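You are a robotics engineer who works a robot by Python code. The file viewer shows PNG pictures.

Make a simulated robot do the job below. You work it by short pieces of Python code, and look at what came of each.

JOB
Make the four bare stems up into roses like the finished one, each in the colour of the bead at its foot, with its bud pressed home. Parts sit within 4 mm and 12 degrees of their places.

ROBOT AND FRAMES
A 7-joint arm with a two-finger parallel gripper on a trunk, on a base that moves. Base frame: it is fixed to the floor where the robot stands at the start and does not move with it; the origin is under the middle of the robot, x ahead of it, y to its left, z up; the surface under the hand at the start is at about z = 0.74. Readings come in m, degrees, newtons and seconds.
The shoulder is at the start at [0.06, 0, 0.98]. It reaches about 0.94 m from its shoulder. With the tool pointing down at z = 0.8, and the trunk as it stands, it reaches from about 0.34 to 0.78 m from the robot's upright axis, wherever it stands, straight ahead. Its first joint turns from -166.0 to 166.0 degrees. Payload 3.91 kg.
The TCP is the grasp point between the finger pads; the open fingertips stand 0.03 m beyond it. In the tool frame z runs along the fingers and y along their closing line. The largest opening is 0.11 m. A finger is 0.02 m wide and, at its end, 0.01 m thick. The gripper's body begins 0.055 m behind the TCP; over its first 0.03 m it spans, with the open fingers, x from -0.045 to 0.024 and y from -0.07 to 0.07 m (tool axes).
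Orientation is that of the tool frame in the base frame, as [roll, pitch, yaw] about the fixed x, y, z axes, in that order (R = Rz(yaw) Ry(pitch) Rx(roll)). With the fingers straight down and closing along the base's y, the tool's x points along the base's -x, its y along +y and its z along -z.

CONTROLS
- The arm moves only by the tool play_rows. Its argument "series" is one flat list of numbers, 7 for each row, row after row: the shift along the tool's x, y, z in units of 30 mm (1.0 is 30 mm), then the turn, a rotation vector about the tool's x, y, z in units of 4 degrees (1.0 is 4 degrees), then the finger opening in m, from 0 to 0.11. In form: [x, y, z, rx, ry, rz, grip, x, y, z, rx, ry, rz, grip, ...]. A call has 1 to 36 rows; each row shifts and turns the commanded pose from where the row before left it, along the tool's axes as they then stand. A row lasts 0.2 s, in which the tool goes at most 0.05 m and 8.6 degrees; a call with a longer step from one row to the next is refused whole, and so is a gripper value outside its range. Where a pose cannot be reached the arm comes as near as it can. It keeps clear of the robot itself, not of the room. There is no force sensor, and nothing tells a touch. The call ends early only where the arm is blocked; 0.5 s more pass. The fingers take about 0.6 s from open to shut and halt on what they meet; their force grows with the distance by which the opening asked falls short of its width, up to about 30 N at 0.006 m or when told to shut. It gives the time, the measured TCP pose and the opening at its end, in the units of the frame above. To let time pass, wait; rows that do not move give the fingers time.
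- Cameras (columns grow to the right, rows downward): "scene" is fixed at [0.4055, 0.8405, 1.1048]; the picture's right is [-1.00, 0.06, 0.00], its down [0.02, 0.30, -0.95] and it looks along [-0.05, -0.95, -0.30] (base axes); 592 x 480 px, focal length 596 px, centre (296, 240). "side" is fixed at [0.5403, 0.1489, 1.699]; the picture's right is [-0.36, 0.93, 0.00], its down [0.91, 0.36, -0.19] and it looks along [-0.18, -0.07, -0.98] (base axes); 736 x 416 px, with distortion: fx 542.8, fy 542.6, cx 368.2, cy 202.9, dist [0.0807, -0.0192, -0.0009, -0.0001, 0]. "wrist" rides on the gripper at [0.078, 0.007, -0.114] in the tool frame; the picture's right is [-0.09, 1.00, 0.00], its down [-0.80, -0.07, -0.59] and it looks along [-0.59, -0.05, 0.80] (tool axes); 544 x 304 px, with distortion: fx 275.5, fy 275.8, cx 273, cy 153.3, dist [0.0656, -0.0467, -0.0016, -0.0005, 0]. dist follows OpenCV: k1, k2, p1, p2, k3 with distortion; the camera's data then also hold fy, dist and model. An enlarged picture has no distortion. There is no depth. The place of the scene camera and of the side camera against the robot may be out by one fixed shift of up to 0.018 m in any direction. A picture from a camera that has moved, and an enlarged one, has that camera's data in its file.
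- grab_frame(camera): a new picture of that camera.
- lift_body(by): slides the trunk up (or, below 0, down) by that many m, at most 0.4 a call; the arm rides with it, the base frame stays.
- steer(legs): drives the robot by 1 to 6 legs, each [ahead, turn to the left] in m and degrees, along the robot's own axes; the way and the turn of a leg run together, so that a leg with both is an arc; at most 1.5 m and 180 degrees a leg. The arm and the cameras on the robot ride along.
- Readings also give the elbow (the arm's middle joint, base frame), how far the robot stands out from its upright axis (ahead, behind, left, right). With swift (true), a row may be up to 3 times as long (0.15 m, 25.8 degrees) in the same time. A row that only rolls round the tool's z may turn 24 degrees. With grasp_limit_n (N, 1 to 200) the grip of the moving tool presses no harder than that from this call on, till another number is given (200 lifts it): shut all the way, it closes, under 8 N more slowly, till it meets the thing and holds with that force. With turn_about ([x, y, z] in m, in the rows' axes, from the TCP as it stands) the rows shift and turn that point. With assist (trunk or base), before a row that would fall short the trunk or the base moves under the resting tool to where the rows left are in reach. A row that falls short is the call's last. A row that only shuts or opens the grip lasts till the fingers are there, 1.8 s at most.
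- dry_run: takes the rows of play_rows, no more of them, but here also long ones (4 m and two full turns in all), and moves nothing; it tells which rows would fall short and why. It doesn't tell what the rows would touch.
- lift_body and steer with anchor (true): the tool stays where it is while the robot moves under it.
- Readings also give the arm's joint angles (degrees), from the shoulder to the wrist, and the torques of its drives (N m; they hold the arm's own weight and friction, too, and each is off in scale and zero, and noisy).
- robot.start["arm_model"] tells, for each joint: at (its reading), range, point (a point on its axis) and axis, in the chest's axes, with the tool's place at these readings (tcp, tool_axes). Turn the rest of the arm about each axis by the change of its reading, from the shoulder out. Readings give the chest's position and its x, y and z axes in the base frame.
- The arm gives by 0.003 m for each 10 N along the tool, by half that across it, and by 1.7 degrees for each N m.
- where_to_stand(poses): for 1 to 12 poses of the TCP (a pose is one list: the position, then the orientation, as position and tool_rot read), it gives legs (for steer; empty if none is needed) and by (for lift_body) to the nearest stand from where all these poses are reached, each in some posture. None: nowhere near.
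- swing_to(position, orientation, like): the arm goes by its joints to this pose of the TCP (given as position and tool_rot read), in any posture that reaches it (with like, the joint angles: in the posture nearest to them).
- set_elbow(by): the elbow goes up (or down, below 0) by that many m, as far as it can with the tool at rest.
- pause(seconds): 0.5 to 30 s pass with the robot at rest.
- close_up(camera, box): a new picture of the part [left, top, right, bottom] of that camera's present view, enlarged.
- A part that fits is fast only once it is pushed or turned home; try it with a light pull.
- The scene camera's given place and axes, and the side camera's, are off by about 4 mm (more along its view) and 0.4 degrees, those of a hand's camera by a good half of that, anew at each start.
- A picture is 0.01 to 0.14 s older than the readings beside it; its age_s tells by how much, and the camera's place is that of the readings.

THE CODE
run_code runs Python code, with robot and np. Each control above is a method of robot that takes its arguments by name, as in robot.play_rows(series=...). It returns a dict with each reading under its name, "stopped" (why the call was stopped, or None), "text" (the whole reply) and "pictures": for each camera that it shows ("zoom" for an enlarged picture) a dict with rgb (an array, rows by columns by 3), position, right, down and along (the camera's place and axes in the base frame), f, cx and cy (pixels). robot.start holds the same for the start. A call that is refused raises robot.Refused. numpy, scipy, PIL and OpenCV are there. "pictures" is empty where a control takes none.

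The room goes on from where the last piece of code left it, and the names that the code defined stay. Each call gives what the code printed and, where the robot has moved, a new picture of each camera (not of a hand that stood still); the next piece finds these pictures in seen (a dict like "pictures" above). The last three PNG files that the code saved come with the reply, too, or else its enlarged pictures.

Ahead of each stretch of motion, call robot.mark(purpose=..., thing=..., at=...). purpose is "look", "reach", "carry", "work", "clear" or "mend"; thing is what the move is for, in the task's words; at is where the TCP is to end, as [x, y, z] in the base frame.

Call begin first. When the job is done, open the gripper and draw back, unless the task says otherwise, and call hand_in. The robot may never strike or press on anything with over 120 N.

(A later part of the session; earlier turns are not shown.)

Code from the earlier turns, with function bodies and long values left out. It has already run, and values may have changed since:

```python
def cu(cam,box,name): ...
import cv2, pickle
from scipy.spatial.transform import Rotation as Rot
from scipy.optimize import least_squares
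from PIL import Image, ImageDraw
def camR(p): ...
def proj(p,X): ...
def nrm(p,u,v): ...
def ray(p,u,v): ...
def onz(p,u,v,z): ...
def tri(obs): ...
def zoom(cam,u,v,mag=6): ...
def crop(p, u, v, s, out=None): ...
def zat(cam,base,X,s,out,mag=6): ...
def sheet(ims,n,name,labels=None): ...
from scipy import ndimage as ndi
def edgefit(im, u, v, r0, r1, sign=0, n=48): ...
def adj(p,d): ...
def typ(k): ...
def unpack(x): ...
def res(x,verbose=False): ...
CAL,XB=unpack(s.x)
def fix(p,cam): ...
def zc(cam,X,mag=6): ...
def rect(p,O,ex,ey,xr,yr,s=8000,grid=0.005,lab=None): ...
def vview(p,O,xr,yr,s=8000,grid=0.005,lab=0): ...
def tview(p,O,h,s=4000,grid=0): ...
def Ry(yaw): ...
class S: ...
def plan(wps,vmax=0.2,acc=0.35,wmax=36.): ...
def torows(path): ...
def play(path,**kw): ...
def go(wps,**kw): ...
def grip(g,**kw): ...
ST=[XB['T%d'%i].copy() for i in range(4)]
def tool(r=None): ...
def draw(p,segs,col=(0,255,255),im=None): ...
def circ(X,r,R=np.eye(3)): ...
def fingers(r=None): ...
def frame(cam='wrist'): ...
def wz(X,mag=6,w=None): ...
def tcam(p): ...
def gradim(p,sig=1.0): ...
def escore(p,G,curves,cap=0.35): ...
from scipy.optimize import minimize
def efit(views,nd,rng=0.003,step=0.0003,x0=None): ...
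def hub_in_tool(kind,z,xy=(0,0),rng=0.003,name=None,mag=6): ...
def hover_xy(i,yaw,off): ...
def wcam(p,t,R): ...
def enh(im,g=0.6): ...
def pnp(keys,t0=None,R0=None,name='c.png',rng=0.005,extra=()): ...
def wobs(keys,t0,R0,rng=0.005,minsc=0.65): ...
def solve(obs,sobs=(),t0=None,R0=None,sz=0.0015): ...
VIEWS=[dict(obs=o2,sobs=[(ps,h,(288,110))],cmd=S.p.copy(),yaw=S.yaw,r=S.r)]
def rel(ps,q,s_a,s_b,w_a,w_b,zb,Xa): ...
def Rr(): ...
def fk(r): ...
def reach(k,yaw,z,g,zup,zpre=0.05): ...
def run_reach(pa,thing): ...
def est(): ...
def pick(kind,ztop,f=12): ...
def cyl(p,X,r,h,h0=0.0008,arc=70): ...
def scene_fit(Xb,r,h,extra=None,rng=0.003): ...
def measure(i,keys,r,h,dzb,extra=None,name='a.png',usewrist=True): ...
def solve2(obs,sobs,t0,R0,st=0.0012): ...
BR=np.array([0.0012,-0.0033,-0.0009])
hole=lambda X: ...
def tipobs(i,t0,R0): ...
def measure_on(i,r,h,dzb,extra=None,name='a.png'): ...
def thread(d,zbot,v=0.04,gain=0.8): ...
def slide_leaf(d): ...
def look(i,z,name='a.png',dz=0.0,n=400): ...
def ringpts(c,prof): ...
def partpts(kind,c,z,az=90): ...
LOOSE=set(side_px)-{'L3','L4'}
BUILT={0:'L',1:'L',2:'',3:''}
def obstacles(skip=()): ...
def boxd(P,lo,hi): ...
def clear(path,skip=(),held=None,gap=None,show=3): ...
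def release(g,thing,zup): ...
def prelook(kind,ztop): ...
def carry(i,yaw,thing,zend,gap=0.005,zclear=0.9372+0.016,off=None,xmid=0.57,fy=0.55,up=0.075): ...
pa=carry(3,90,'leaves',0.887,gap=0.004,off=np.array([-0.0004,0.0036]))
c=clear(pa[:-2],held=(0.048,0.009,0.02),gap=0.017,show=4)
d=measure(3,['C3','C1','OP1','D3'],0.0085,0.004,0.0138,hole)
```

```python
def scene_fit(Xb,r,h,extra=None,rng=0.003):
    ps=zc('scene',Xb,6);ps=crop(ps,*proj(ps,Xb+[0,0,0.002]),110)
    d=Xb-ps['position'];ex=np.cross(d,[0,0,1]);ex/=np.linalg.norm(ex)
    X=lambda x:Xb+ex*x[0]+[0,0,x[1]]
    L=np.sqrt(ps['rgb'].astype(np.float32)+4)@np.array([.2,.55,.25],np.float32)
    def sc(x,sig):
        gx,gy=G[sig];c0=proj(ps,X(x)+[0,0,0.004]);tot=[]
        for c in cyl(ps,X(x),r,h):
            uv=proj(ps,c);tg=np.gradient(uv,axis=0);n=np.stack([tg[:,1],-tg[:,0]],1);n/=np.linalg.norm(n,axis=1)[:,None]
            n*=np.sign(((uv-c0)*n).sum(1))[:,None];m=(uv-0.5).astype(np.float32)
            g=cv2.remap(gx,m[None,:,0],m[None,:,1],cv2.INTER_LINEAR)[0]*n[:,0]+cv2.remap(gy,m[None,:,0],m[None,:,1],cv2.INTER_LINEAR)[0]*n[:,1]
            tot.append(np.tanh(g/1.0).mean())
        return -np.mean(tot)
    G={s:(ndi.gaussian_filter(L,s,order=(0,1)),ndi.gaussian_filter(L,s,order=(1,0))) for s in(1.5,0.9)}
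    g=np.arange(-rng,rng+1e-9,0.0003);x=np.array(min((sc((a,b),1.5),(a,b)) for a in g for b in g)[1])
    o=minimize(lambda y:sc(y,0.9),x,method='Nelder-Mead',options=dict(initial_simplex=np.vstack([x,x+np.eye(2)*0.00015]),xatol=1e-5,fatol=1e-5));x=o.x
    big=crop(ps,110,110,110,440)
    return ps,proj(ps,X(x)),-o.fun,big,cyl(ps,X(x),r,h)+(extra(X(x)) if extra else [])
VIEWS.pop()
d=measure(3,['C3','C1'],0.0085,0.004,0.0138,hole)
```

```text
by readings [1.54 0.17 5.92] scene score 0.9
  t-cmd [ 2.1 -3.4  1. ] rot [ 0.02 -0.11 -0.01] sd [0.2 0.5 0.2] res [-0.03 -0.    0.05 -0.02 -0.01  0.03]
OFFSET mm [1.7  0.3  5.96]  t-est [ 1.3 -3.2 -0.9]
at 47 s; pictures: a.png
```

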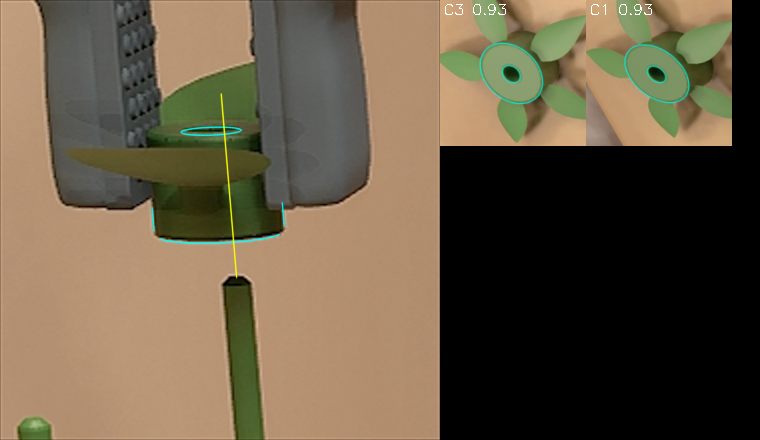

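```python
thread(d,0.9025,gain=0.7)
d=measure_on(3,0.0085,0.004,0.0138,hole)
```

```text
t=48.9 rows=7 cmd=[ 0.6466 -0.1506  0.9368] yaw=90.0 read-cmd=[1.2 0.7 2.4] rot=[-179.9, -0.1, 90.1] gap=0.0161 chest=[0.0007, -0.0003, 0.9802] stopped=None
by readings [  0.52  -0.59 -34.77] scores 0.79 0.92
  t-cmd [ 1.2 -3.8  0.7] rot [-0.    0.01 -0.  ] sd [0.1 0.3 0.2] res [ 0.04 -0.04 -0.05  0.01]
OFFSET mm [ -0.42  -0.31 -35.02]  t-est [ 0.3 -3.  -1.2]
at 49 s; pictures: scene, wrist, side, a.png
```

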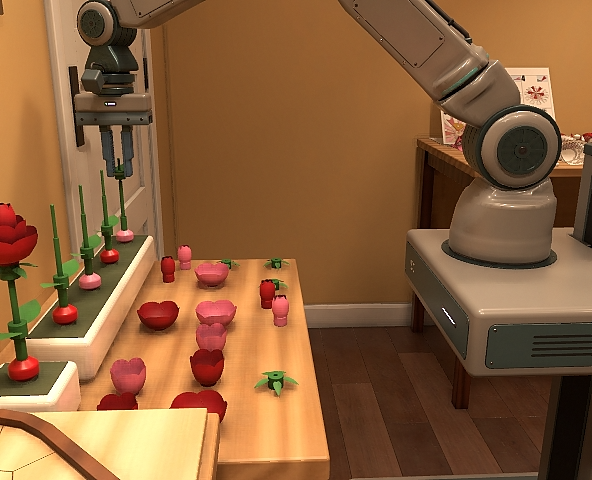

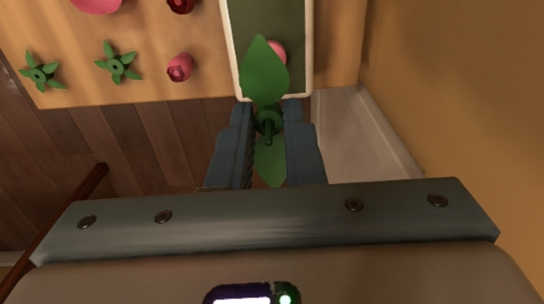

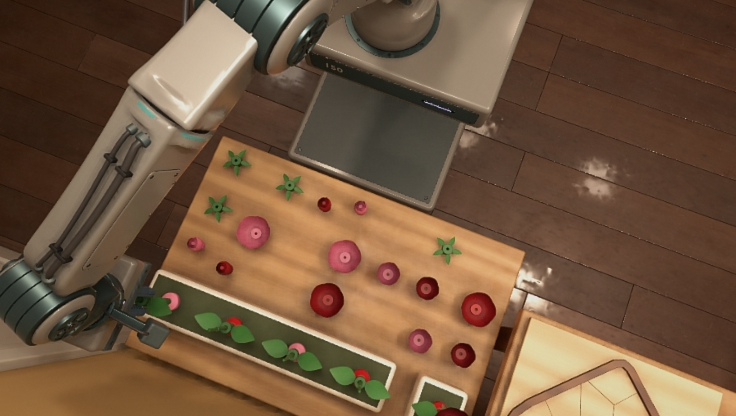

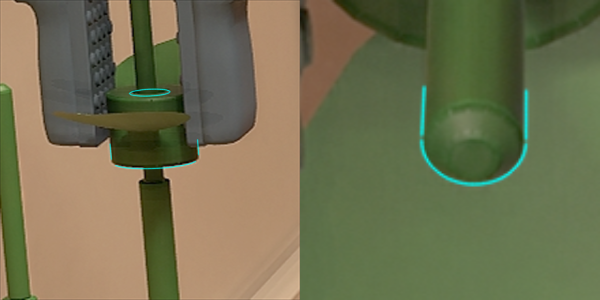

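```python
slide_leaf(d*0.7);_=look(3,0.856)
# turn of the calyxes on the table
tips={'C1':[(22,128),(79,26),(190,54),(202,168),(97,214)],'C2':[(22,111),(97,25),(203,69),(192,183),(82,209)],'C3':[(23,134),(73,32),(187,50),(204,164),(103,215)],'C4':[(24,129),(81,31),(192,55),(204,168),(100,215)]}
CY={}
for k,v in tips.items():
    v=np.array(v,float);v-=v.mean(0);az=np.degrees(np.arctan2(-v[:,0],-v[:,1]));CY[k]=np.degrees(np.angle(np.exp(5j*np.radians(az)).mean()))/5;print(k,CY[k])
```

```text
t=50.7 rows=7 cmd=[ 0.6469 -0.1505  0.887 ] yaw=90.0 read-cmd=[-0.5 -0.6 -0.4] rot=[-180.0, -0.2, 90.1] gap=0.0161 chest=[0.0008, -0.0001, 0.9799] stopped=None
est-cmd [ 0.1 -0.9  0.6]
C1 23.490276512495452
C2 13.126013530181103
C3 26.964189012266598
C4 23.892237436092167
at 51 s; pictures: scene, wrist, side, a.png
```

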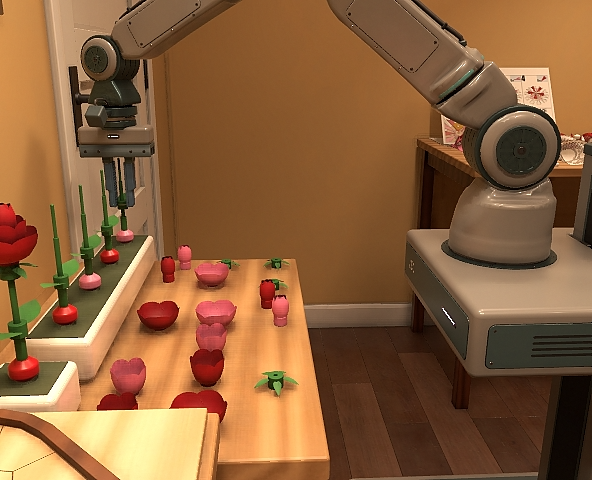

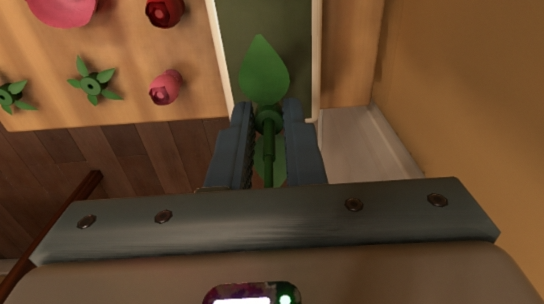

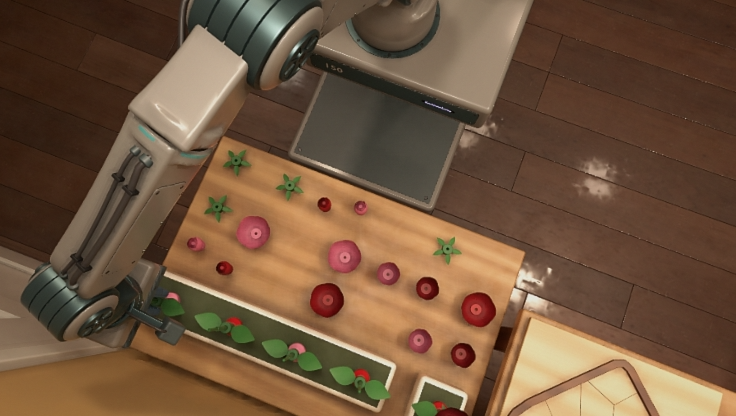

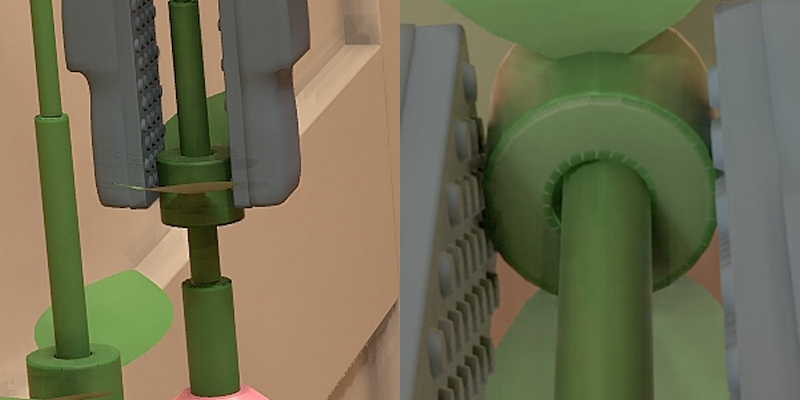

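```python
BUILT[3]='L';OFF=np.array([-0.0006,0.0035])
release(0.030,'leaves',0.995)
def reach(k,yaw,z,g,zup,zpre=0.05,v=0.08):
    xy=XB[k][:2]+OFF
    return [dict(p=[*S.p[:2],zup],r=0.02),dict(p=[*xy,z+zpre+0.03],yaw=yaw,g=g,r=0.05),dict(p=[*xy,z+0.015],r=0.01),dict(p=[*xy,z],v=v)]
pa=plan(reach('C3',135,0.7768,0.028,0.999,zpre=0.06,v=0.03));c=clear(pa,['C3',('S',3)],show=4);clear(pa[5:],['C3'],show=3)
assert c>0.008
run_reach(pa,'calyx');LOOSE.discard('C3');h0=prelook('C',0.7532);print(est()-S.p,S.r['joint torques'])
```

```text
t=51.3 rows=1 cmd=[ 0.6469 -0.1505  0.887 ] yaw=90.0 read-cmd=[-2.  -1.7  0.2] rot=[179.9, 0.0, 90.1] gap=0.0303 chest=[0.0005, -0.0004, 0.9799] stopped=None
clear [(('OP1', 'finger'), np.float64(22.5), 16.0), (('BP1', 'finger'), np.float64(34.8), 16.0), (('C1', 'finger'), np.float64(38.2), 16.0), (('S2', 'finger'), np.float64(51.8), 0.0)]
clear [(('S3', 'finger'), np.float64(-4.9), 0.75), (('S3', 'body'), np.float64(2.8), 0.0), (('OP1', 'finger'), np.float64(22.5), 11.0)]
t=54.7 rows=16 cmd=[ 0.4779 -0.1635  0.7768] yaw=135.0 read-cmd=[-0.5 -0.1  3.3] rot=[180.0, -0.2, 135.0] gap=0.0284 chest=[0.0001, -0.0001, 0.9801] stopped=None
before grip [-0.0002 -0.0003  0.0266] 0.61
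[-0.00016103 -0.00050527  0.00361443] [0.33, -12.8, -0.57, -4.01, 0.05, -0.34, 0.13]
at 55 s; pictures: scene, wrist, side, a.png
```

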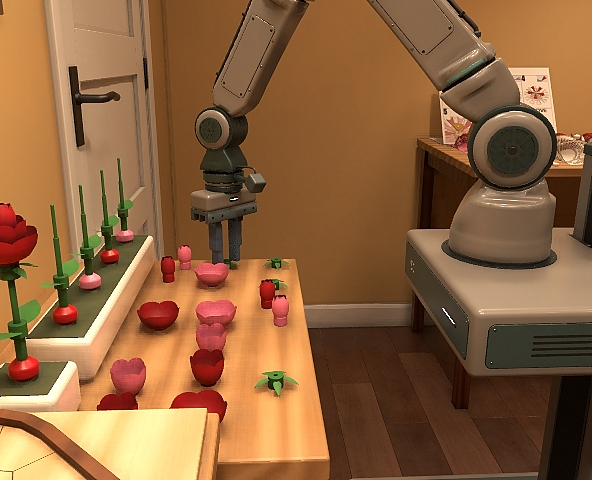

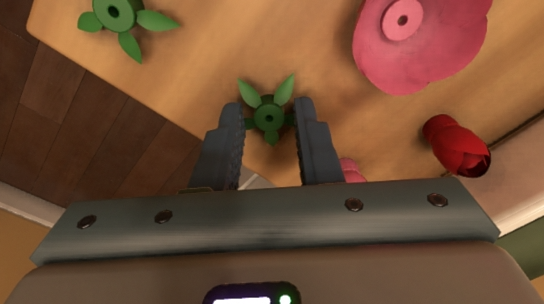

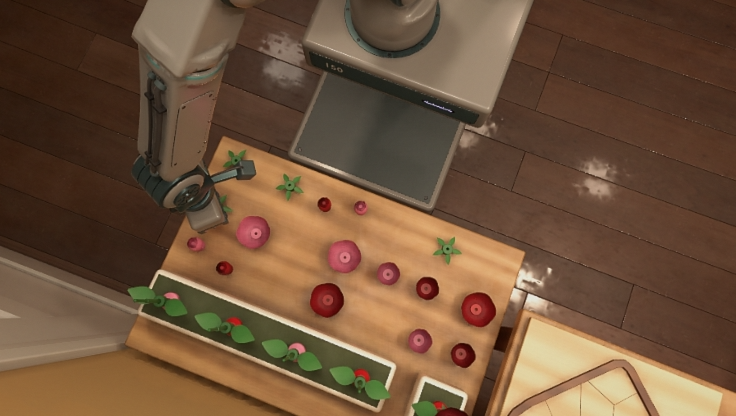

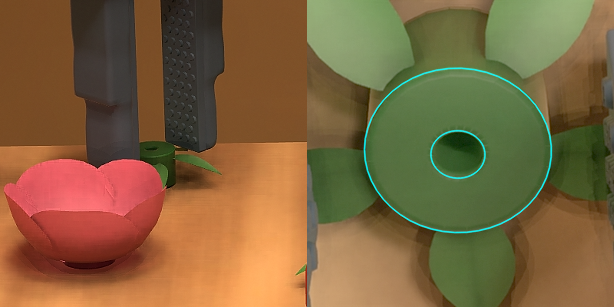

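```python
O=np.r_[XB['C3'][:2],0.739];a=vview(zc('scene',O+[0,0,.01]),O,(-.03,.03),(-.005,.03),s=12000,grid=0.005)
O=np.r_[XB['C1'][:2],0.739];b=vview(zc('scene',O+[0,0,.01]),O,(-.03,.03),(-.005,.03),s=12000,grid=0.005)
sheet([enh(a,.75),enh(b,.75)],2,'a.png')
w=tcam(frame());q=tcam(zoom('wrist',*proj(w,[0,0,0.027]),3.5));Image.fromarray(cv2.resize(enh(q['rgb']),None,fx=1.6,fy=1.6,interpolation=cv2.INTER_CUBIC)).save('b.png')
```

```text
at 55 s; pictures: a.png, b.png
```

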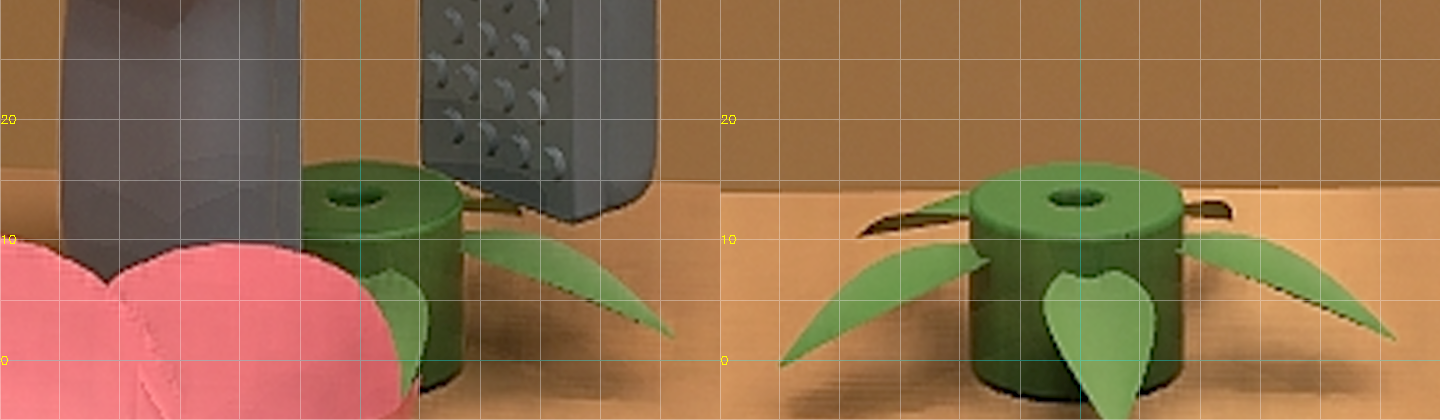

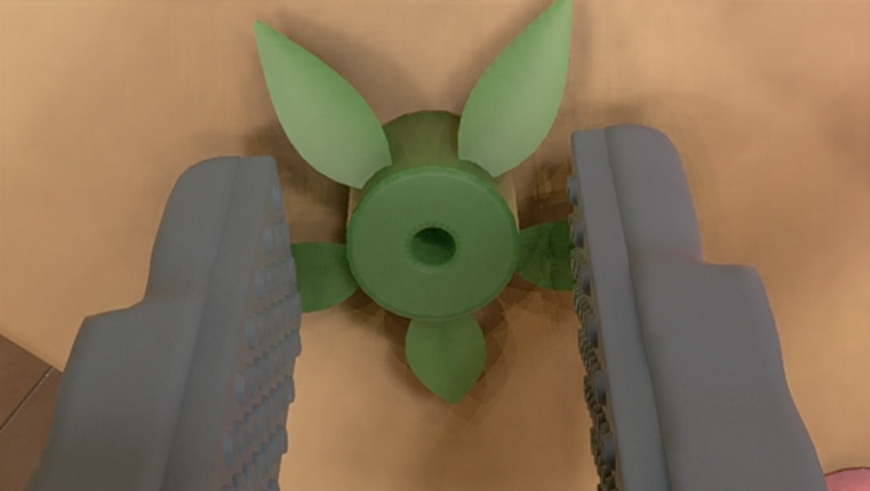

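```python
p=S.p+[0,0,0.0018]
play([np.r_[p,S.yaw,0.024],np.r_[p,S.yaw,0.0]],grasp_limit_n=12)
def inhand(kind,ztop,z=None):
    z=est()[2]-0.0008 if z is None else z
    S.h,sc,S.im=hub_in_tool(kind,z-ztop,rng=0.004);S.zb=z-0.739;print('in hand',S.h.round(4),round(sc,2),'zb',round(S.zb,4))
inhand('C',0.7532);print(est()-S.p,S.r['joint torques'])
O=np.r_[XB['C3'][:2],0.739];a=vview(zc('scene',O+[0,0,.01]),O,(-.03,.03),(-.005,.03),s=8700,grid=0.005)
sheet([np.pad(enh(a,.75),((0,5),(0,22),(0,0))),enh(S.im)],2,'a.png')
```

```text
t=55.8 rows=2 cmd=[ 0.4779 -0.1635  0.7786] yaw=135.0 read-cmd=[-0.1 -0.4  1.9] rot=[179.9, 0.0, 134.9] gap=0.0172 chest=[0.0002, -0.0002, 0.9799] stopped=None
in hand [ 0.0001 -0.0004  0.0273] 0.57 zb 0.0415
[-0.00018628 -0.00095566  0.00266623] [0.05, -13.7, -1.08, -3.56, -0.13, -0.12, 0.15]
at 56 s; pictures: scene, wrist, side, a.png
```

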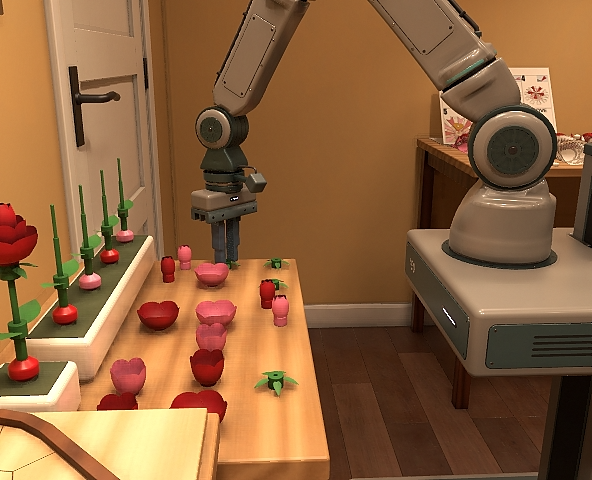

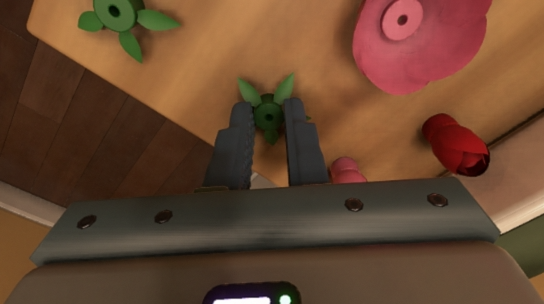

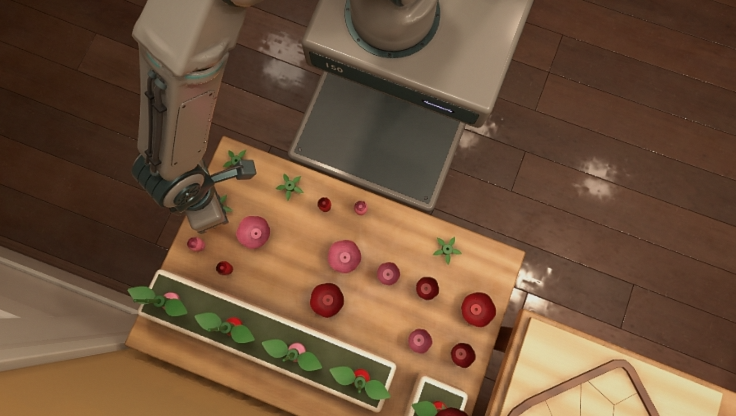

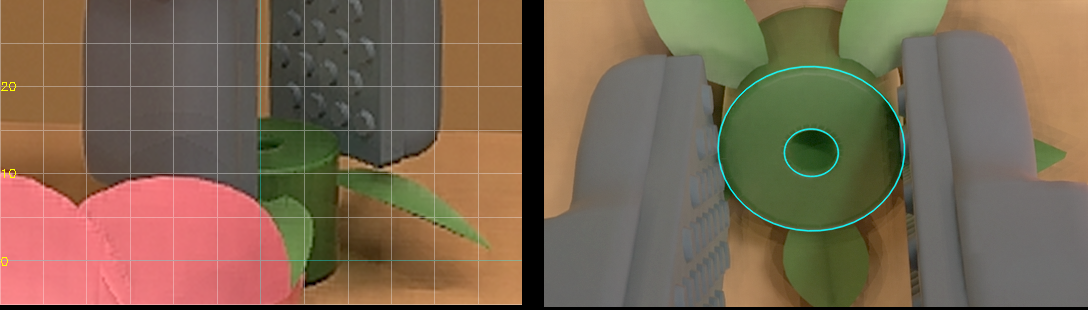

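```python
pa=carry(3,180,'calyx',0.8982+S.zb,gap=0.004,off=np.array([-0.0008,0.0036]));c=clear(pa[:-2],held=(0.027,0.027,0.014),gap=0.017,show=4);assert c>0.004
play(pa)
t0=est()+BR;R0=Rr();hb=S.h+[0,0,0.014]
ps,uv,sc,big,cv=scene_fit(t0+R0@hb,0.009,0.003);print(sc,(t0+R0@hb-ST[3])*1000)
w=wcam(frame(),t0,R0);q=wcam(zoom('wrist',*proj(w,ST[3]-[0,0,0.03]),3),t0,R0)
im=draw(q,[circ(XB['U3'],0.00325),circ(ST[3],0.002),circ(XB['W3']+[0,0,.014],0.0085)],im=enh(q['rgb']))
Image.fromarray(cv2.resize(im,None,fx=1.6,fy=1.6,interpolation=cv2.INTER_CUBIC)).save('b.png')
Image.fromarray(draw(big,cv+[[ST[3],ST[3]+[0,0,.025]]],im=enh(big['rgb'],.75))).save('a.png')
```

```text
clear [(('OP1', 'held'), np.float64(16.5), 1.75), (('S3', 'held'), np.float64(17.9), 10.75), (('BP1', 'held'), np.float64(22.3), 1.5), (('C1', 'held'), np.float64(23.7), 0.0)]
t=59.2 rows=14 cmd=[ 0.647  -0.1503  0.9837] yaw=180.0 read-cmd=[-0.2 -1.   1.1] rot=[180.0, 0.0, -179.9] gap=0.0171 chest=[0.0006, -0.0003, 0.9799] stopped=None
0.9662282769791086 [ 0.54483163 -0.6126131   4.73742379]
at 59 s; pictures: scene, wrist, side, b.png, a.png
```

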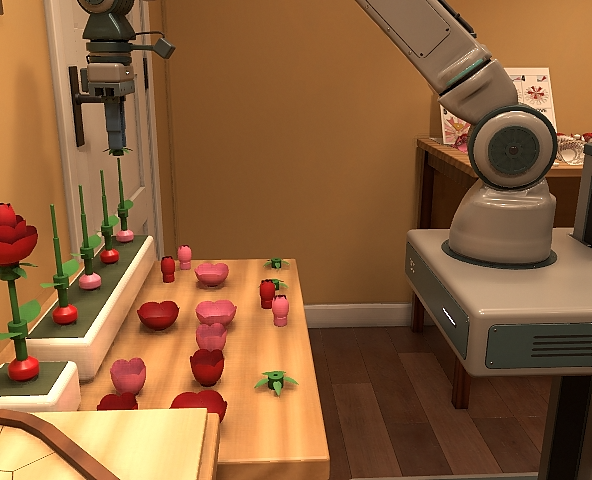

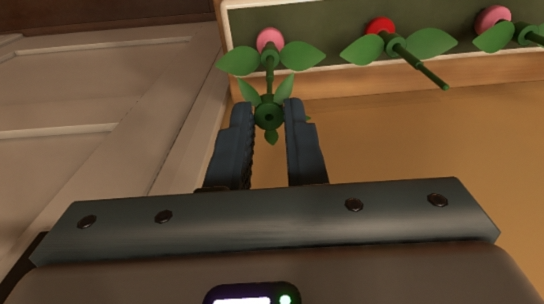

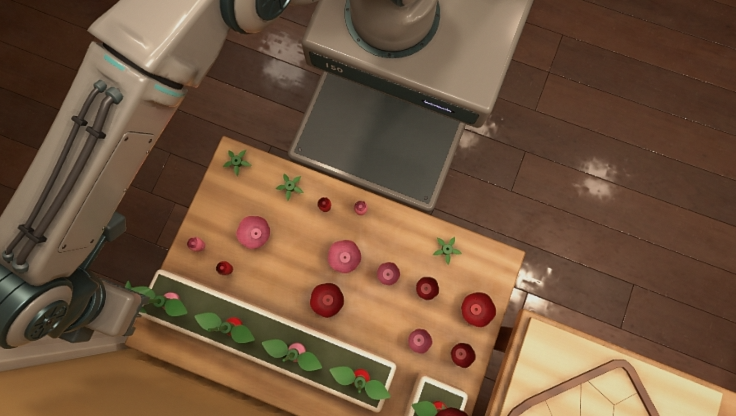

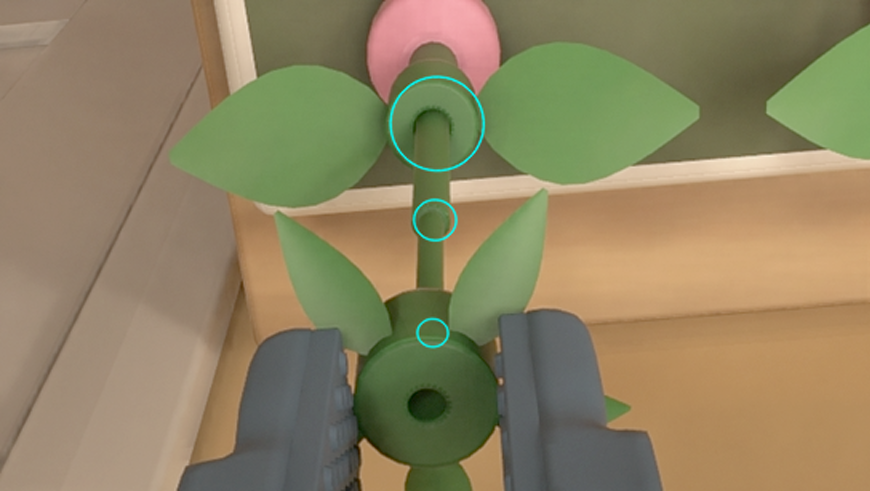

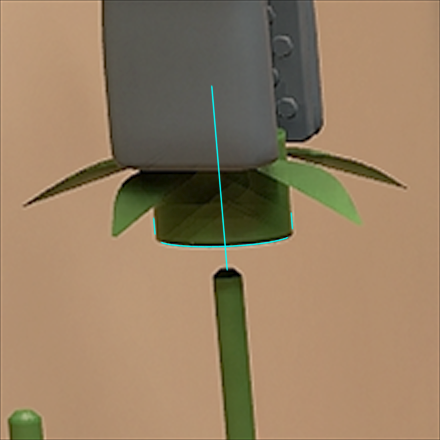

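```python
def lineobs(i,t0,R0,z0,z1,r):
    X=np.r_[ST[i][:2],(z0+z1)/2];w=wcam(frame(),t0,R0);q=wcam(zoom('wrist',*proj(w,X),6),t0,R0);q=crop(q,*proj(q,X),70)
    d=X-q['position'];n=np.cross(d,[0,0,1]);n/=np.linalg.norm(n)
    fn=lambda x:[np.r_[ST[i][:2],0]+n*(x[0]+s*(r+x[1]))+np.linspace(z0,z1,25)[:,None]*[0,0,1] for s in(1,-1)]
    x,sc=efit([(q,fn)],2,[0.003,0.0002],step=0.0002)
    uv=proj(q,X+n*x[0]);tg=proj(q,X+n*x[0]+[0,0,.001])-uv;nn=np.array([tg[1],-tg[0]])/np.linalg.norm(tg)
    return (q,X,uv,nn),sc,draw(q,fn(x),im=enh(q['rgb']))
def solve3(obs,lobs,sobs,t0,R0,st=0.0012):
    def f(x):
        R=Rot.from_rotvec(x[3:]).as_matrix()@R0;t=t0+x[:3]
        r=[(proj(wcam(q,t,R),X)-uv)/q['f']*np.linalg.norm(X-q['position'])/0.0003 for q,X,uv in obs]
        r+=[[(proj(wcam(q,t,R),X)-uv)@nn/q['f']*np.linalg.norm(X-q['position'])/0.0001] for q,X,uv,nn in lobs]
        r+=[(proj(q,t+R@h)-uv)/q['f']*np.linalg.norm(t-q['position'])/0.00015 for q,h,uv in sobs]
        return np.r_[np.concatenate(r),x[:3]/st,x[3:]/0.002]
    o=least_squares(f,np.zeros(6),x_scale=0.001,loss='soft_l1');x=o.x
    sd=np.sqrt(np.diag(np.linalg.inv(o.jac.T@o.jac)))
    print('  t-cmd',((t0+x[:3]-S.p)*1000).round(1),'rot',np.degrees(x[3:]).round(2),'sd',(sd[:3]*1000).round(1),'res(sigma)',(o.fun[:-6]).round(1))
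    return t0+x[:3],Rot.from_rotvec(x[3:]).as_matrix()@R0
def measure3(i,r,h,dzb,lines=((0.902,0.912,0.002),),tips=(),name='a.png',recheck=None):
    if recheck:
        hh,sc,imh=hub_in_tool(recheck,S.h[2],xy=S.h[:2],rng=0.0015);print('shift in hand',((hh-S.h)*1000).round(2),round(sc,2))
    R0=Rr();t0=est()+BR;hb=S.h+[0,0,dzb]
    ps,uv,sc,big,cv=scene_fit(t0+R0@hb,r,h)
    print('by readings',((t0+R0@hb-ST[i])*1000).round(2),'scene score',round(sc,2))
    obs=[];lobs=[];ims=[];lab=[]
    for l in lines:
        o,sc,im=lineobs(i,t0,R0,*l);ims.append(im);lab.append('line %.2f'%sc)
        if sc>0.6: lobs.append(o)
    for j in tips:
        o,sc,im=tipobs(j,t0,R0);ims.append(im);lab.append('tip %.2f'%sc)
        if sc>0.7: obs.append(o)
    t,R=solve3(obs,lobs,[(ps,hb,uv)],t0,R0);d=t+R@hb-ST[i];print('OFFSET mm',(d*1000).round(2),' t-est',((t-est())*1000).round(1))
    VIEWS.append(dict(obs=obs,lobs=lobs,sobs=[(ps,hb,uv)],cmd=S.p.copy(),yaw=S.yaw,r=S.r,est=est(),t=t));S.t=t
    im=draw(big,cv,im=enh(big['rgb'],0.75));im=draw(big,[[ST[i],ST[i]+[0,0,0.025]]],(255,255,0),im)
    can=np.zeros((440,440+220,3),np.uint8);can[:,:440]=im
    for j,(m,l) in enumerate(list(zip(ims,lab))[:2]):
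        m=cv2.resize(m,(220,220));cv2.putText(m,l,(3,14),0,0.5,(255,255,255),1);can[j*220:j*220+220,440:]=m
    Image.fromarray(can).save(name);return d
d=measure3(3,0.009,0.003,0.014,tips=(2,),recheck='C')
```

```text
shift in hand [0.12 0.25 0.  ] 0.63
by readings [ 0.54 -0.61  4.74] scene score 0.97
  t-cmd [ 0.8 -3.5 -0.6] rot [ 0.04  0.01 -0.  ] sd [0.2 0.2 0.2] res(sigma) [ 2.1  0.3 -0.4  0.  -0.4]
OFFSET mm [-0.03  0.11  4.53]  t-est [ 0.6 -2.6 -1.1]
at 59 s; pictures: a.png
```

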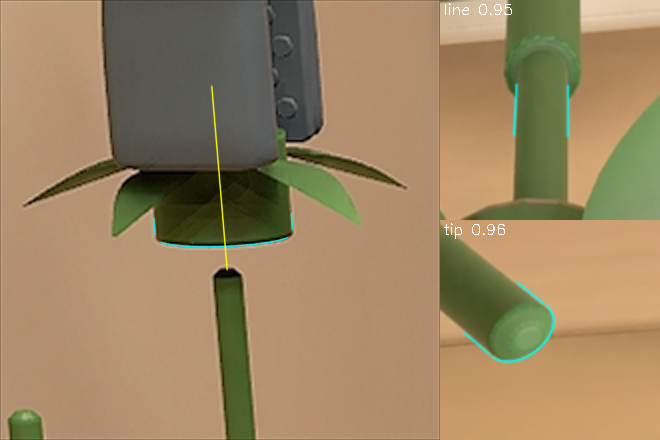

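```python
def enter(d,depth=0.0035,gain=0.6,bias=(0.0002,0)):
    xy=S.p[:2]-gain*d[:2]+bias
    return go([dict(p=[*xy,S.p[2]-0.0015],r=0.001,v=0.015),dict(p=[*xy,S.p[2]-d[2]-depth],v=0.015)])
enter(d);print(S.r['joint torques'])
d=measure3(3,0.009,0.003,0.014,tips=(2,),recheck='C')
```

```text
t=60.0 rows=3 cmd=[ 0.6473 -0.1504  0.9756] yaw=180.0 read-cmd=[-0.5  1.2  1. ] rot=[-179.9, 0.0, -180.0] gap=0.0171 chest=[0.0006, -0.0003, 0.9799] stopped=None
[-0.4, -19.69, -0.12, -7.46, 0.15, 0.22, 0.15]
shift in hand [0.11 0.11 0.  ] 0.64
by readings [ 0.17  0.63 -2.57] scene score 0.91
  t-cmd [ 0.2 -2.8 -0.5] rot [ 0.04  0.01 -0.01] sd [0.2 0.2 0.2] res(sigma) [ 2.9  0.4 -0.5  0.  -0.5]
OFFSET mm [-0.35  0.64 -3.39]  t-est [ 0.7 -3.3 -1.7]
at 60 s; pictures: scene, wrist, side, a.png
```

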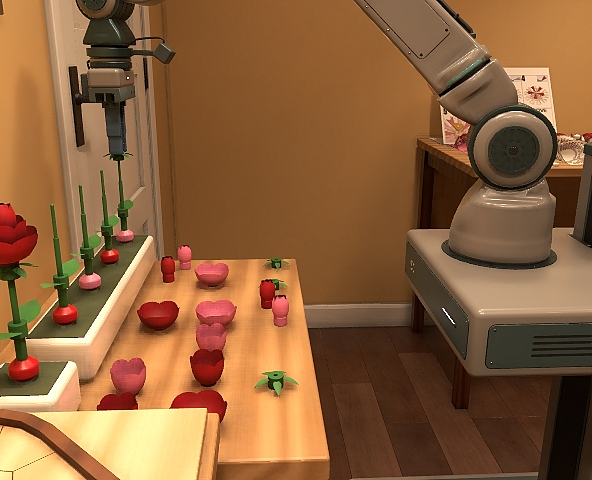

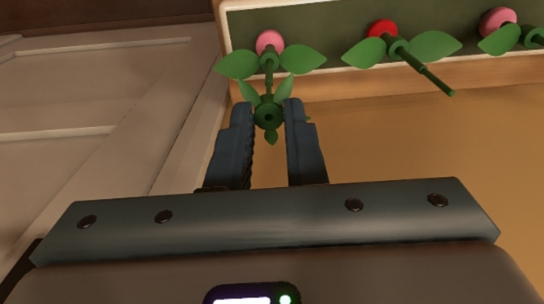

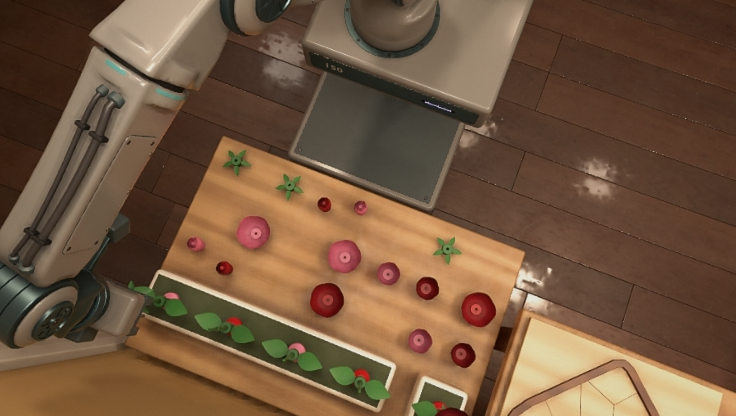

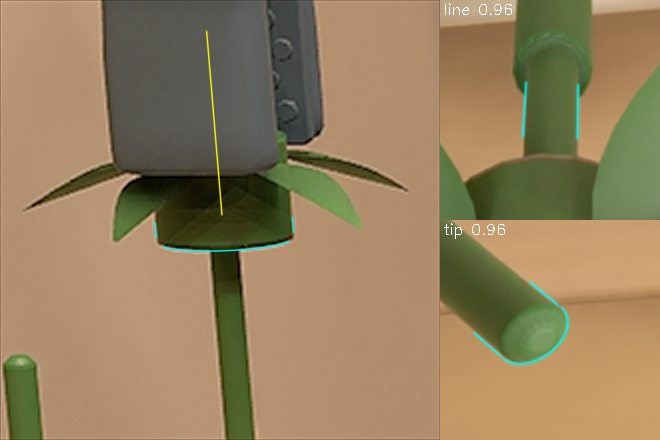

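```python
def seat(d,zs,gain=0.6,v=0.04,above=0.0006):
    xy=S.p[:2]-gain*d[:2];z=S.p[2]+zs+above-(0.9372+d[2])
    go([dict(p=[*xy,S.p[2]-0.004],r=0.002,v=0.02),dict(p=[*xy,z+0.004],v=v,r=0.002),dict(p=[*xy,z],v=0.02)]);print('est-cmd',((est()-S.p)*1000).round(1),S.r['joint torques'])
seat(d,0.8982);_=look(3,0.91)
```

```text
t=61.6 rows=6 cmd=[ 0.6475 -0.1508  0.9406] yaw=180.0 read-cmd=[-0.3  0.7  0.2] rot=[180.0, 0.0, -180.0] gap=0.0171 chest=[0.0005, -0.0002, 0.9799] stopped=None
est-cmd [ 0.1 -0.3  0.3] [0.13, -19.79, -0.44, -7.58, -0.11, -0.16, 0.17]
at 62 s; pictures: scene, wrist, side, a.png
```

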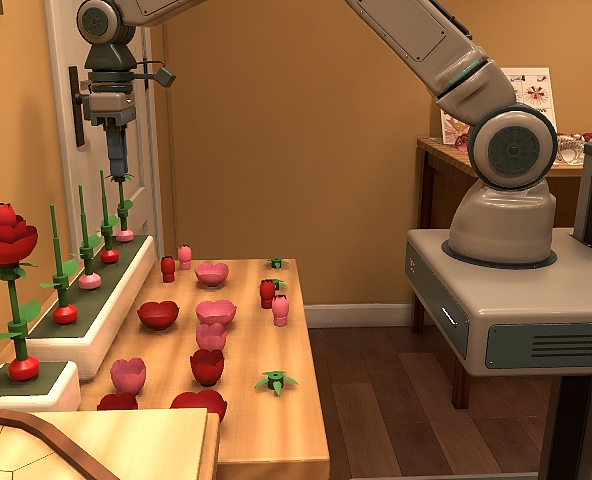

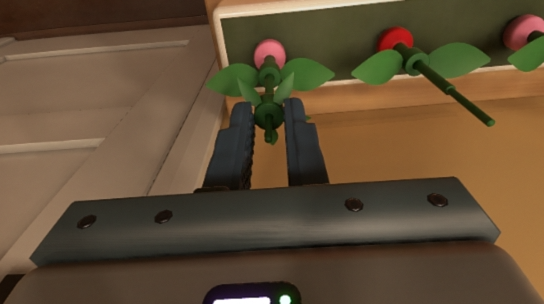

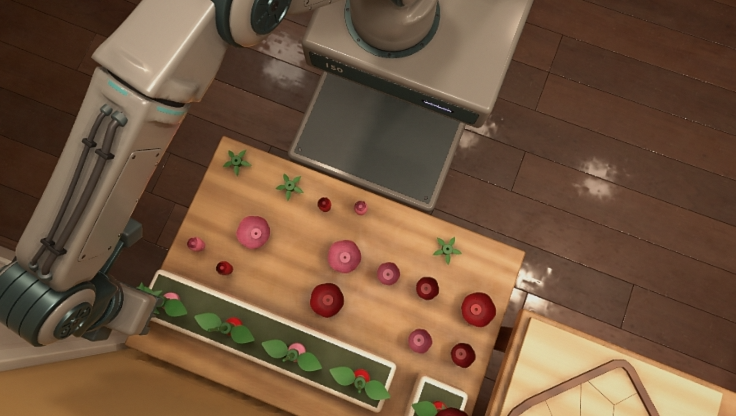

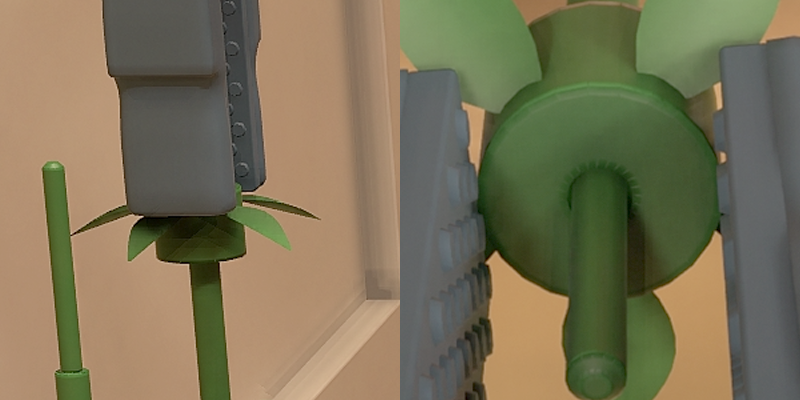

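```python
BUILT[3]='LC'
release(0.028,'calyx',0.965)
pa=plan(reach('C1',180+CY['C1'],0.7792,0.027,S.p[2]+0.035,zpre=0.04,v=0.035));c=clear(pa,['C1',('S',3)],show=3);clear(pa,['C1'],show=2)
assert c>0.008
run_reach(pa,'calyx');LOOSE.discard('C1');h0=prelook('C',0.7532);print(est()-S.p,S.r['joint torques'])
```

```text
t=62.1 rows=1 cmd=[ 0.6475 -0.1508  0.9406] yaw=180.0 read-cmd=[-0.2  0.8 -0.1] rot=[180.0, -0.1, -180.0] gap=0.0282 chest=[0.0006, -0.0003, 0.9799] stopped=None
clear [(('C2', 'finger'), np.float64(54.0), 14.0), (('S2', 'finger'), np.float64(64.5), 0.0), (('S2', 'body'), np.float64(66.4), 0.0)]
clear [(('S3', 'finger'), np.float64(0.4), 0.0), (('C2', 'finger'), np.float64(54.0), 14.0)]
t=65.3 rows=14 cmd=[ 0.3893 -0.1669  0.7792] yaw=203.5 read-cmd=[0.1 0.  1.3] rot=[-179.8, 0.2, -156.7] gap=0.0274 chest=[0.0004, -0.0003, 0.9806] stopped=None
before grip [0.001  0.0004 0.0273] 0.6
[ 0.00118851 -0.00095193  0.00185728] [0.4, -13.01, -0.52, -3.04, -0.19, -0.07, 0.09]
at 65 s; pictures: scene, wrist, side, a.png
```

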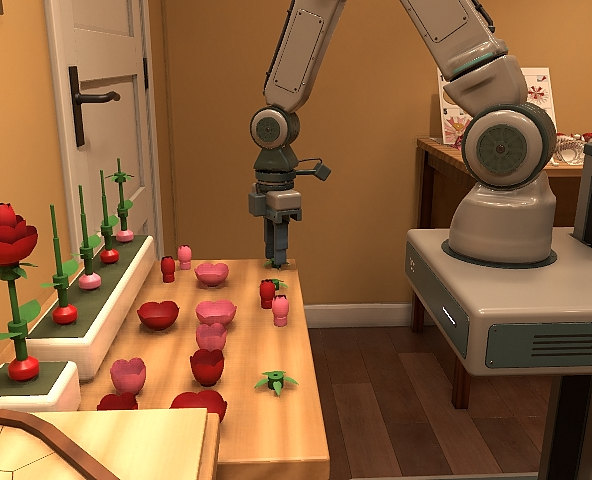

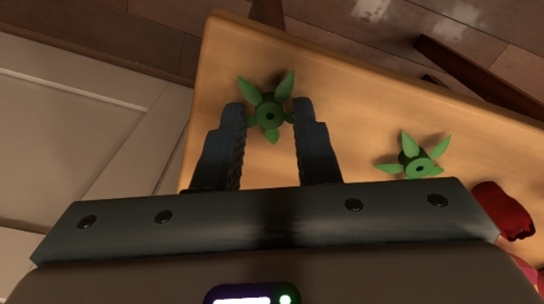

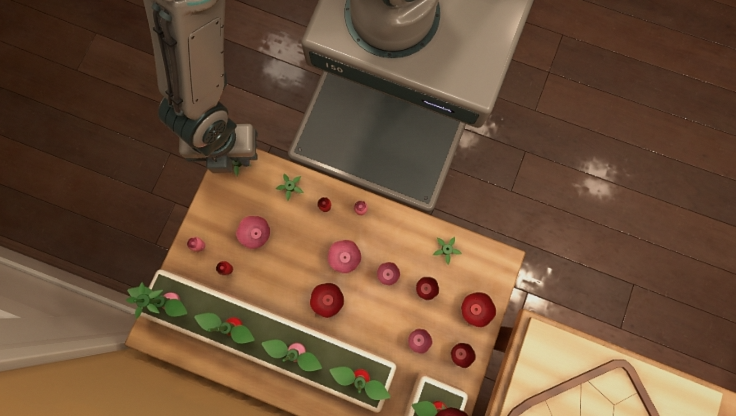

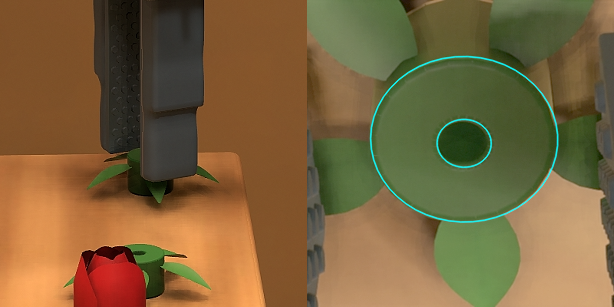

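```python
grip(0.0,grasp_limit_n=12);inhand('C',0.7532,z=0.7803);print(est()-S.p)
assert 0.016<S.r['finger_gap']<0.0185
pa=carry(2,180,'calyx',0.8982+S.zb,gap=0.004,off=np.array([-0.0007,0.0035]));c=clear(pa[:-2],held=(0.027,0.027,0.014),gap=0.017,show=3);assert c>0.006
play(pa)
d=measure3(2,0.009,0.003,0.014,tips=(1,),recheck='C')
```

```text
t=66.3 rows=1 cmd=[ 0.3893 -0.1669  0.7792] yaw=203.5 read-cmd=[-0.1  0.2  1.8] rot=[-179.8, 0.2, -156.7] gap=0.0161 chest=[0.0004, -0.0002, 0.9806] stopped=None
in hand [ 0.0012 -0.0004  0.0271] 0.6 zb 0.0413
[ 0.00094179 -0.00064911  0.00230689]
clear [(('S2', 'held'), np.float64(18.0), 12.5), (('S2', 'finger'), np.float64(29.3), 13.0), (('C2', 'held'), np.float64(43.9), 0.0)]
t=69.8 rows=15 cmd=[ 0.6482 -0.0423  0.9835] yaw=180.0 read-cmd=[-1.6 -1.2 -0.2] rot=[-180.0, -0.1, -179.8] gap=0.016 chest=[0.0006, -0.0002, 0.9806] stopped=None
shift in hand [0.14 0.32 0.  ] 0.61
by readings [-0.53 -1.23  4.46] scene score 0.97
  t-cmd [ 0.1 -3.9 -2.2] rot [0.01 0.01 0.07] sd [0.2 0.2 0.2] res(sigma) [ 3.4 -0.4 -0.5  0.4 -0.4]
OFFSET mm [-0.71 -0.43  2.97]  t-est [ 1.  -2.5 -2.4]
at 70 s; pictures: scene, wrist, side, a.png
```

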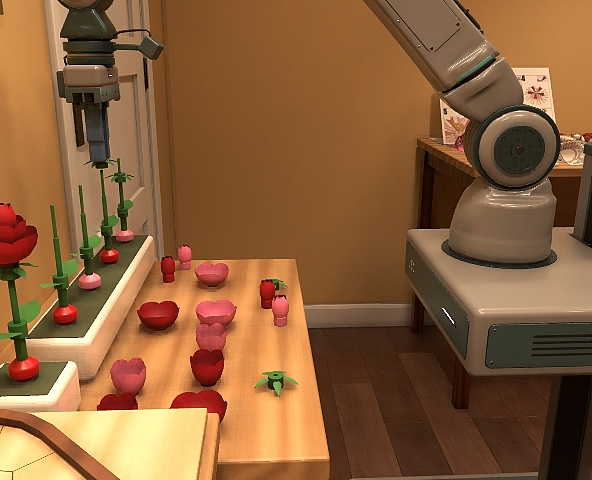

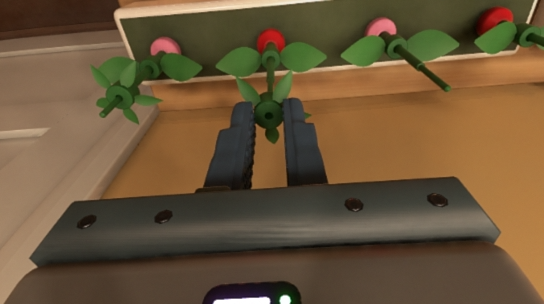

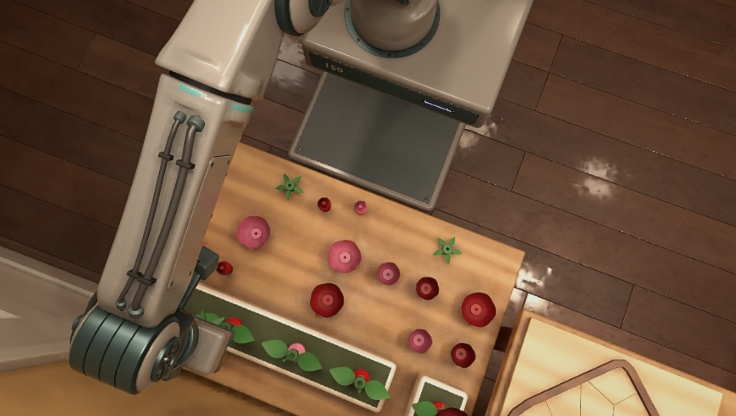

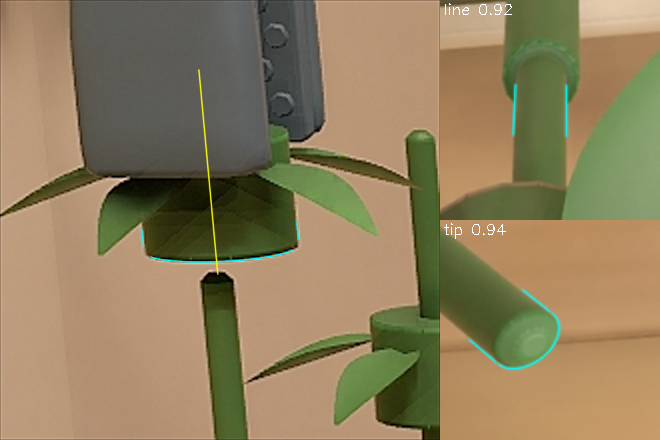

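```python
d[1]+=0.0003
enter(d,gain=0.7);print(S.r['joint torques'])
d=measure3(2,0.009,0.003,0.014,recheck='C')
```

```text
t=70.8 rows=3 cmd=[ 0.6489 -0.0422  0.977 ] yaw=180.0 read-cmd=[-1.2 -1.   1.8] rot=[-180.0, -0.1, -179.8] gap=0.016 chest=[0.0006, -0.0002, 0.9806] stopped=None
[0.52, -19.53, -0.17, -7.64, -0.07, -0.14, 0.12]
shift in hand [0.14 0.32 0.  ] 0.62
by readings [ 0.58 -0.58 -1.51] scene score 0.9
  t-cmd [ 0.5 -3.5 -1.4] rot [ 0.01  0.   -0.  ] sd [0.2 0.2 0.1] res(sigma) [ 0.  -0.  -0.1]
OFFSET mm [ 0.44  0.12 -2.67]  t-est [ 1.1 -2.6 -2.1]
at 71 s; pictures: scene, wrist, side, a.png
```

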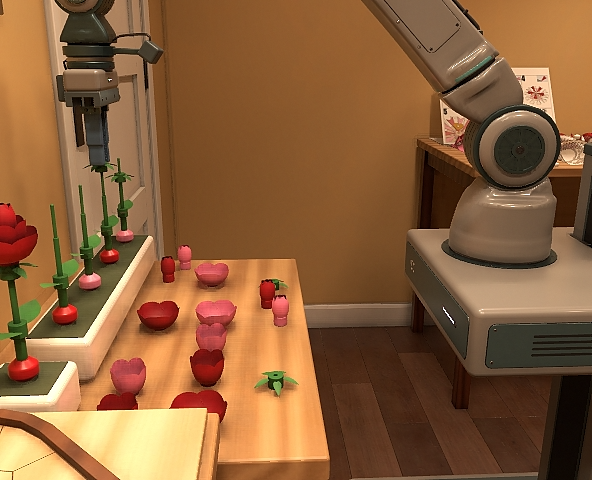

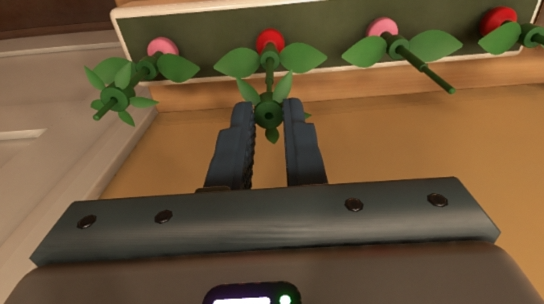

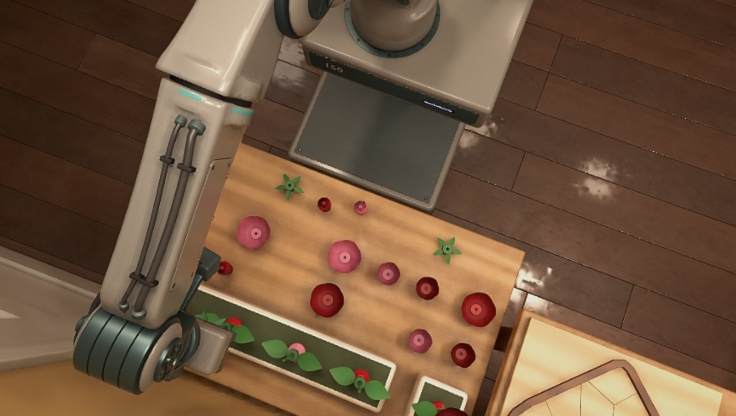

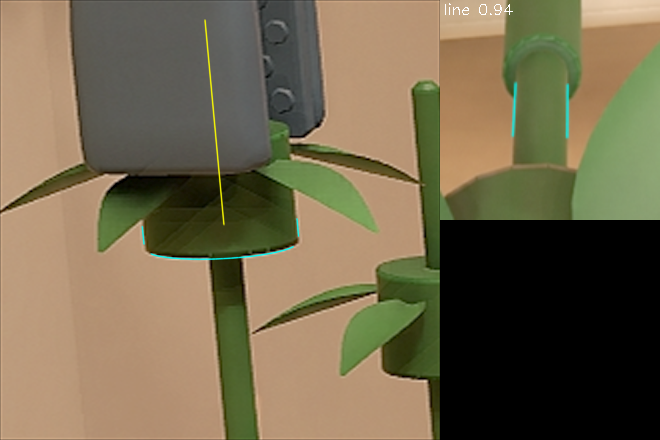

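```python
def seated(i,zs,r,h=0.003,name='b.png'):
    X=np.r_[ST[i][:2],zs];ps,uv,sc,big,cv=scene_fit(X,r,h)
    d=ray(ps,*uv);n=d*[1,1,0];n/=np.linalg.norm(n);P=ps['position']+d*((X-ps['position'])@n)/(d@n)
    print('seat error mm',((P-X)*1000).round(1),'score',round(sc,2))
    Image.fromarray(cv2.resize(draw(big,cv,im=enh(big['rgb'],.75)),(300,300),interpolation=cv2.INTER_AREA)).save(name);return (P-X)[2],sc
d[1]+=0.0003
seat(d,0.8982);e,sc=seated(2,0.8982,0.009);assert abs(e)<0.002 and sc>0.6
BUILT[2]='LC'
release(0.028,'calyx',0.965)
pa=plan(reach('C2',180+CY['C2'],0.7790,0.027,S.p[2]+0.035,zpre=0.04,v=0.035));c=clear(pa,['C2',('S',2)],show=3)
assert c>0.008
run_reach(pa,'calyx');LOOSE.discard('C2');h0=prelook('C',0.7532);print(est()-S.p,S.r['joint torques'])
```

```text
t=72.2 rows=6 cmd=[ 0.6487 -0.0425  0.9413] yaw=180.0 read-cmd=[ 0.  -0.7 -1.2] rot=[-180.0, -0.2, -179.8] gap=0.016 chest=[0.0006, -0.0002, 0.9806] stopped=None
est-cmd [-0.1 -0.9  0. ] [0.02, -20.47, -0.24, -7.49, -0.14, -0.11, 0.18]
seat error mm [0.3 0.1 0.9] score 0.86
t=72.8 rows=1 cmd=[ 0.6487 -0.0425  0.9413] yaw=180.0 read-cmd=[ 0.  -0.7 -1.2] rot=[-180.0, -0.1, -179.8] gap=0.0281 chest=[0.0006, -0.0002, 0.9806] stopped=None
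clear [(('BR2', 'finger'), np.float64(29.0), 14.0), (('BR2', 'body'), np.float64(53.0), 14.0), (('OP1', 'finger'), np.float64(53.8), 14.0)]
t=76.0 rows=14 cmd=[ 0.3962 -0.0611  0.779 ] yaw=193.1 read-cmd=[-0.2  0.4  2.2] rot=[-179.9, 0.1, -166.9] gap=0.027 chest=[0.0003, -0.0002, 0.9807] stopped=None
before grip [-0.001  -0.0006  0.0276] 0.65
[-4.10654862e-06 -9.76575576e-04  2.41170708e-03] [0.19, -12.23, -0.41, -3.33, -0.11, -0.19, 0.19]
at 76 s; pictures: scene, wrist, side, b.png, a.png
```

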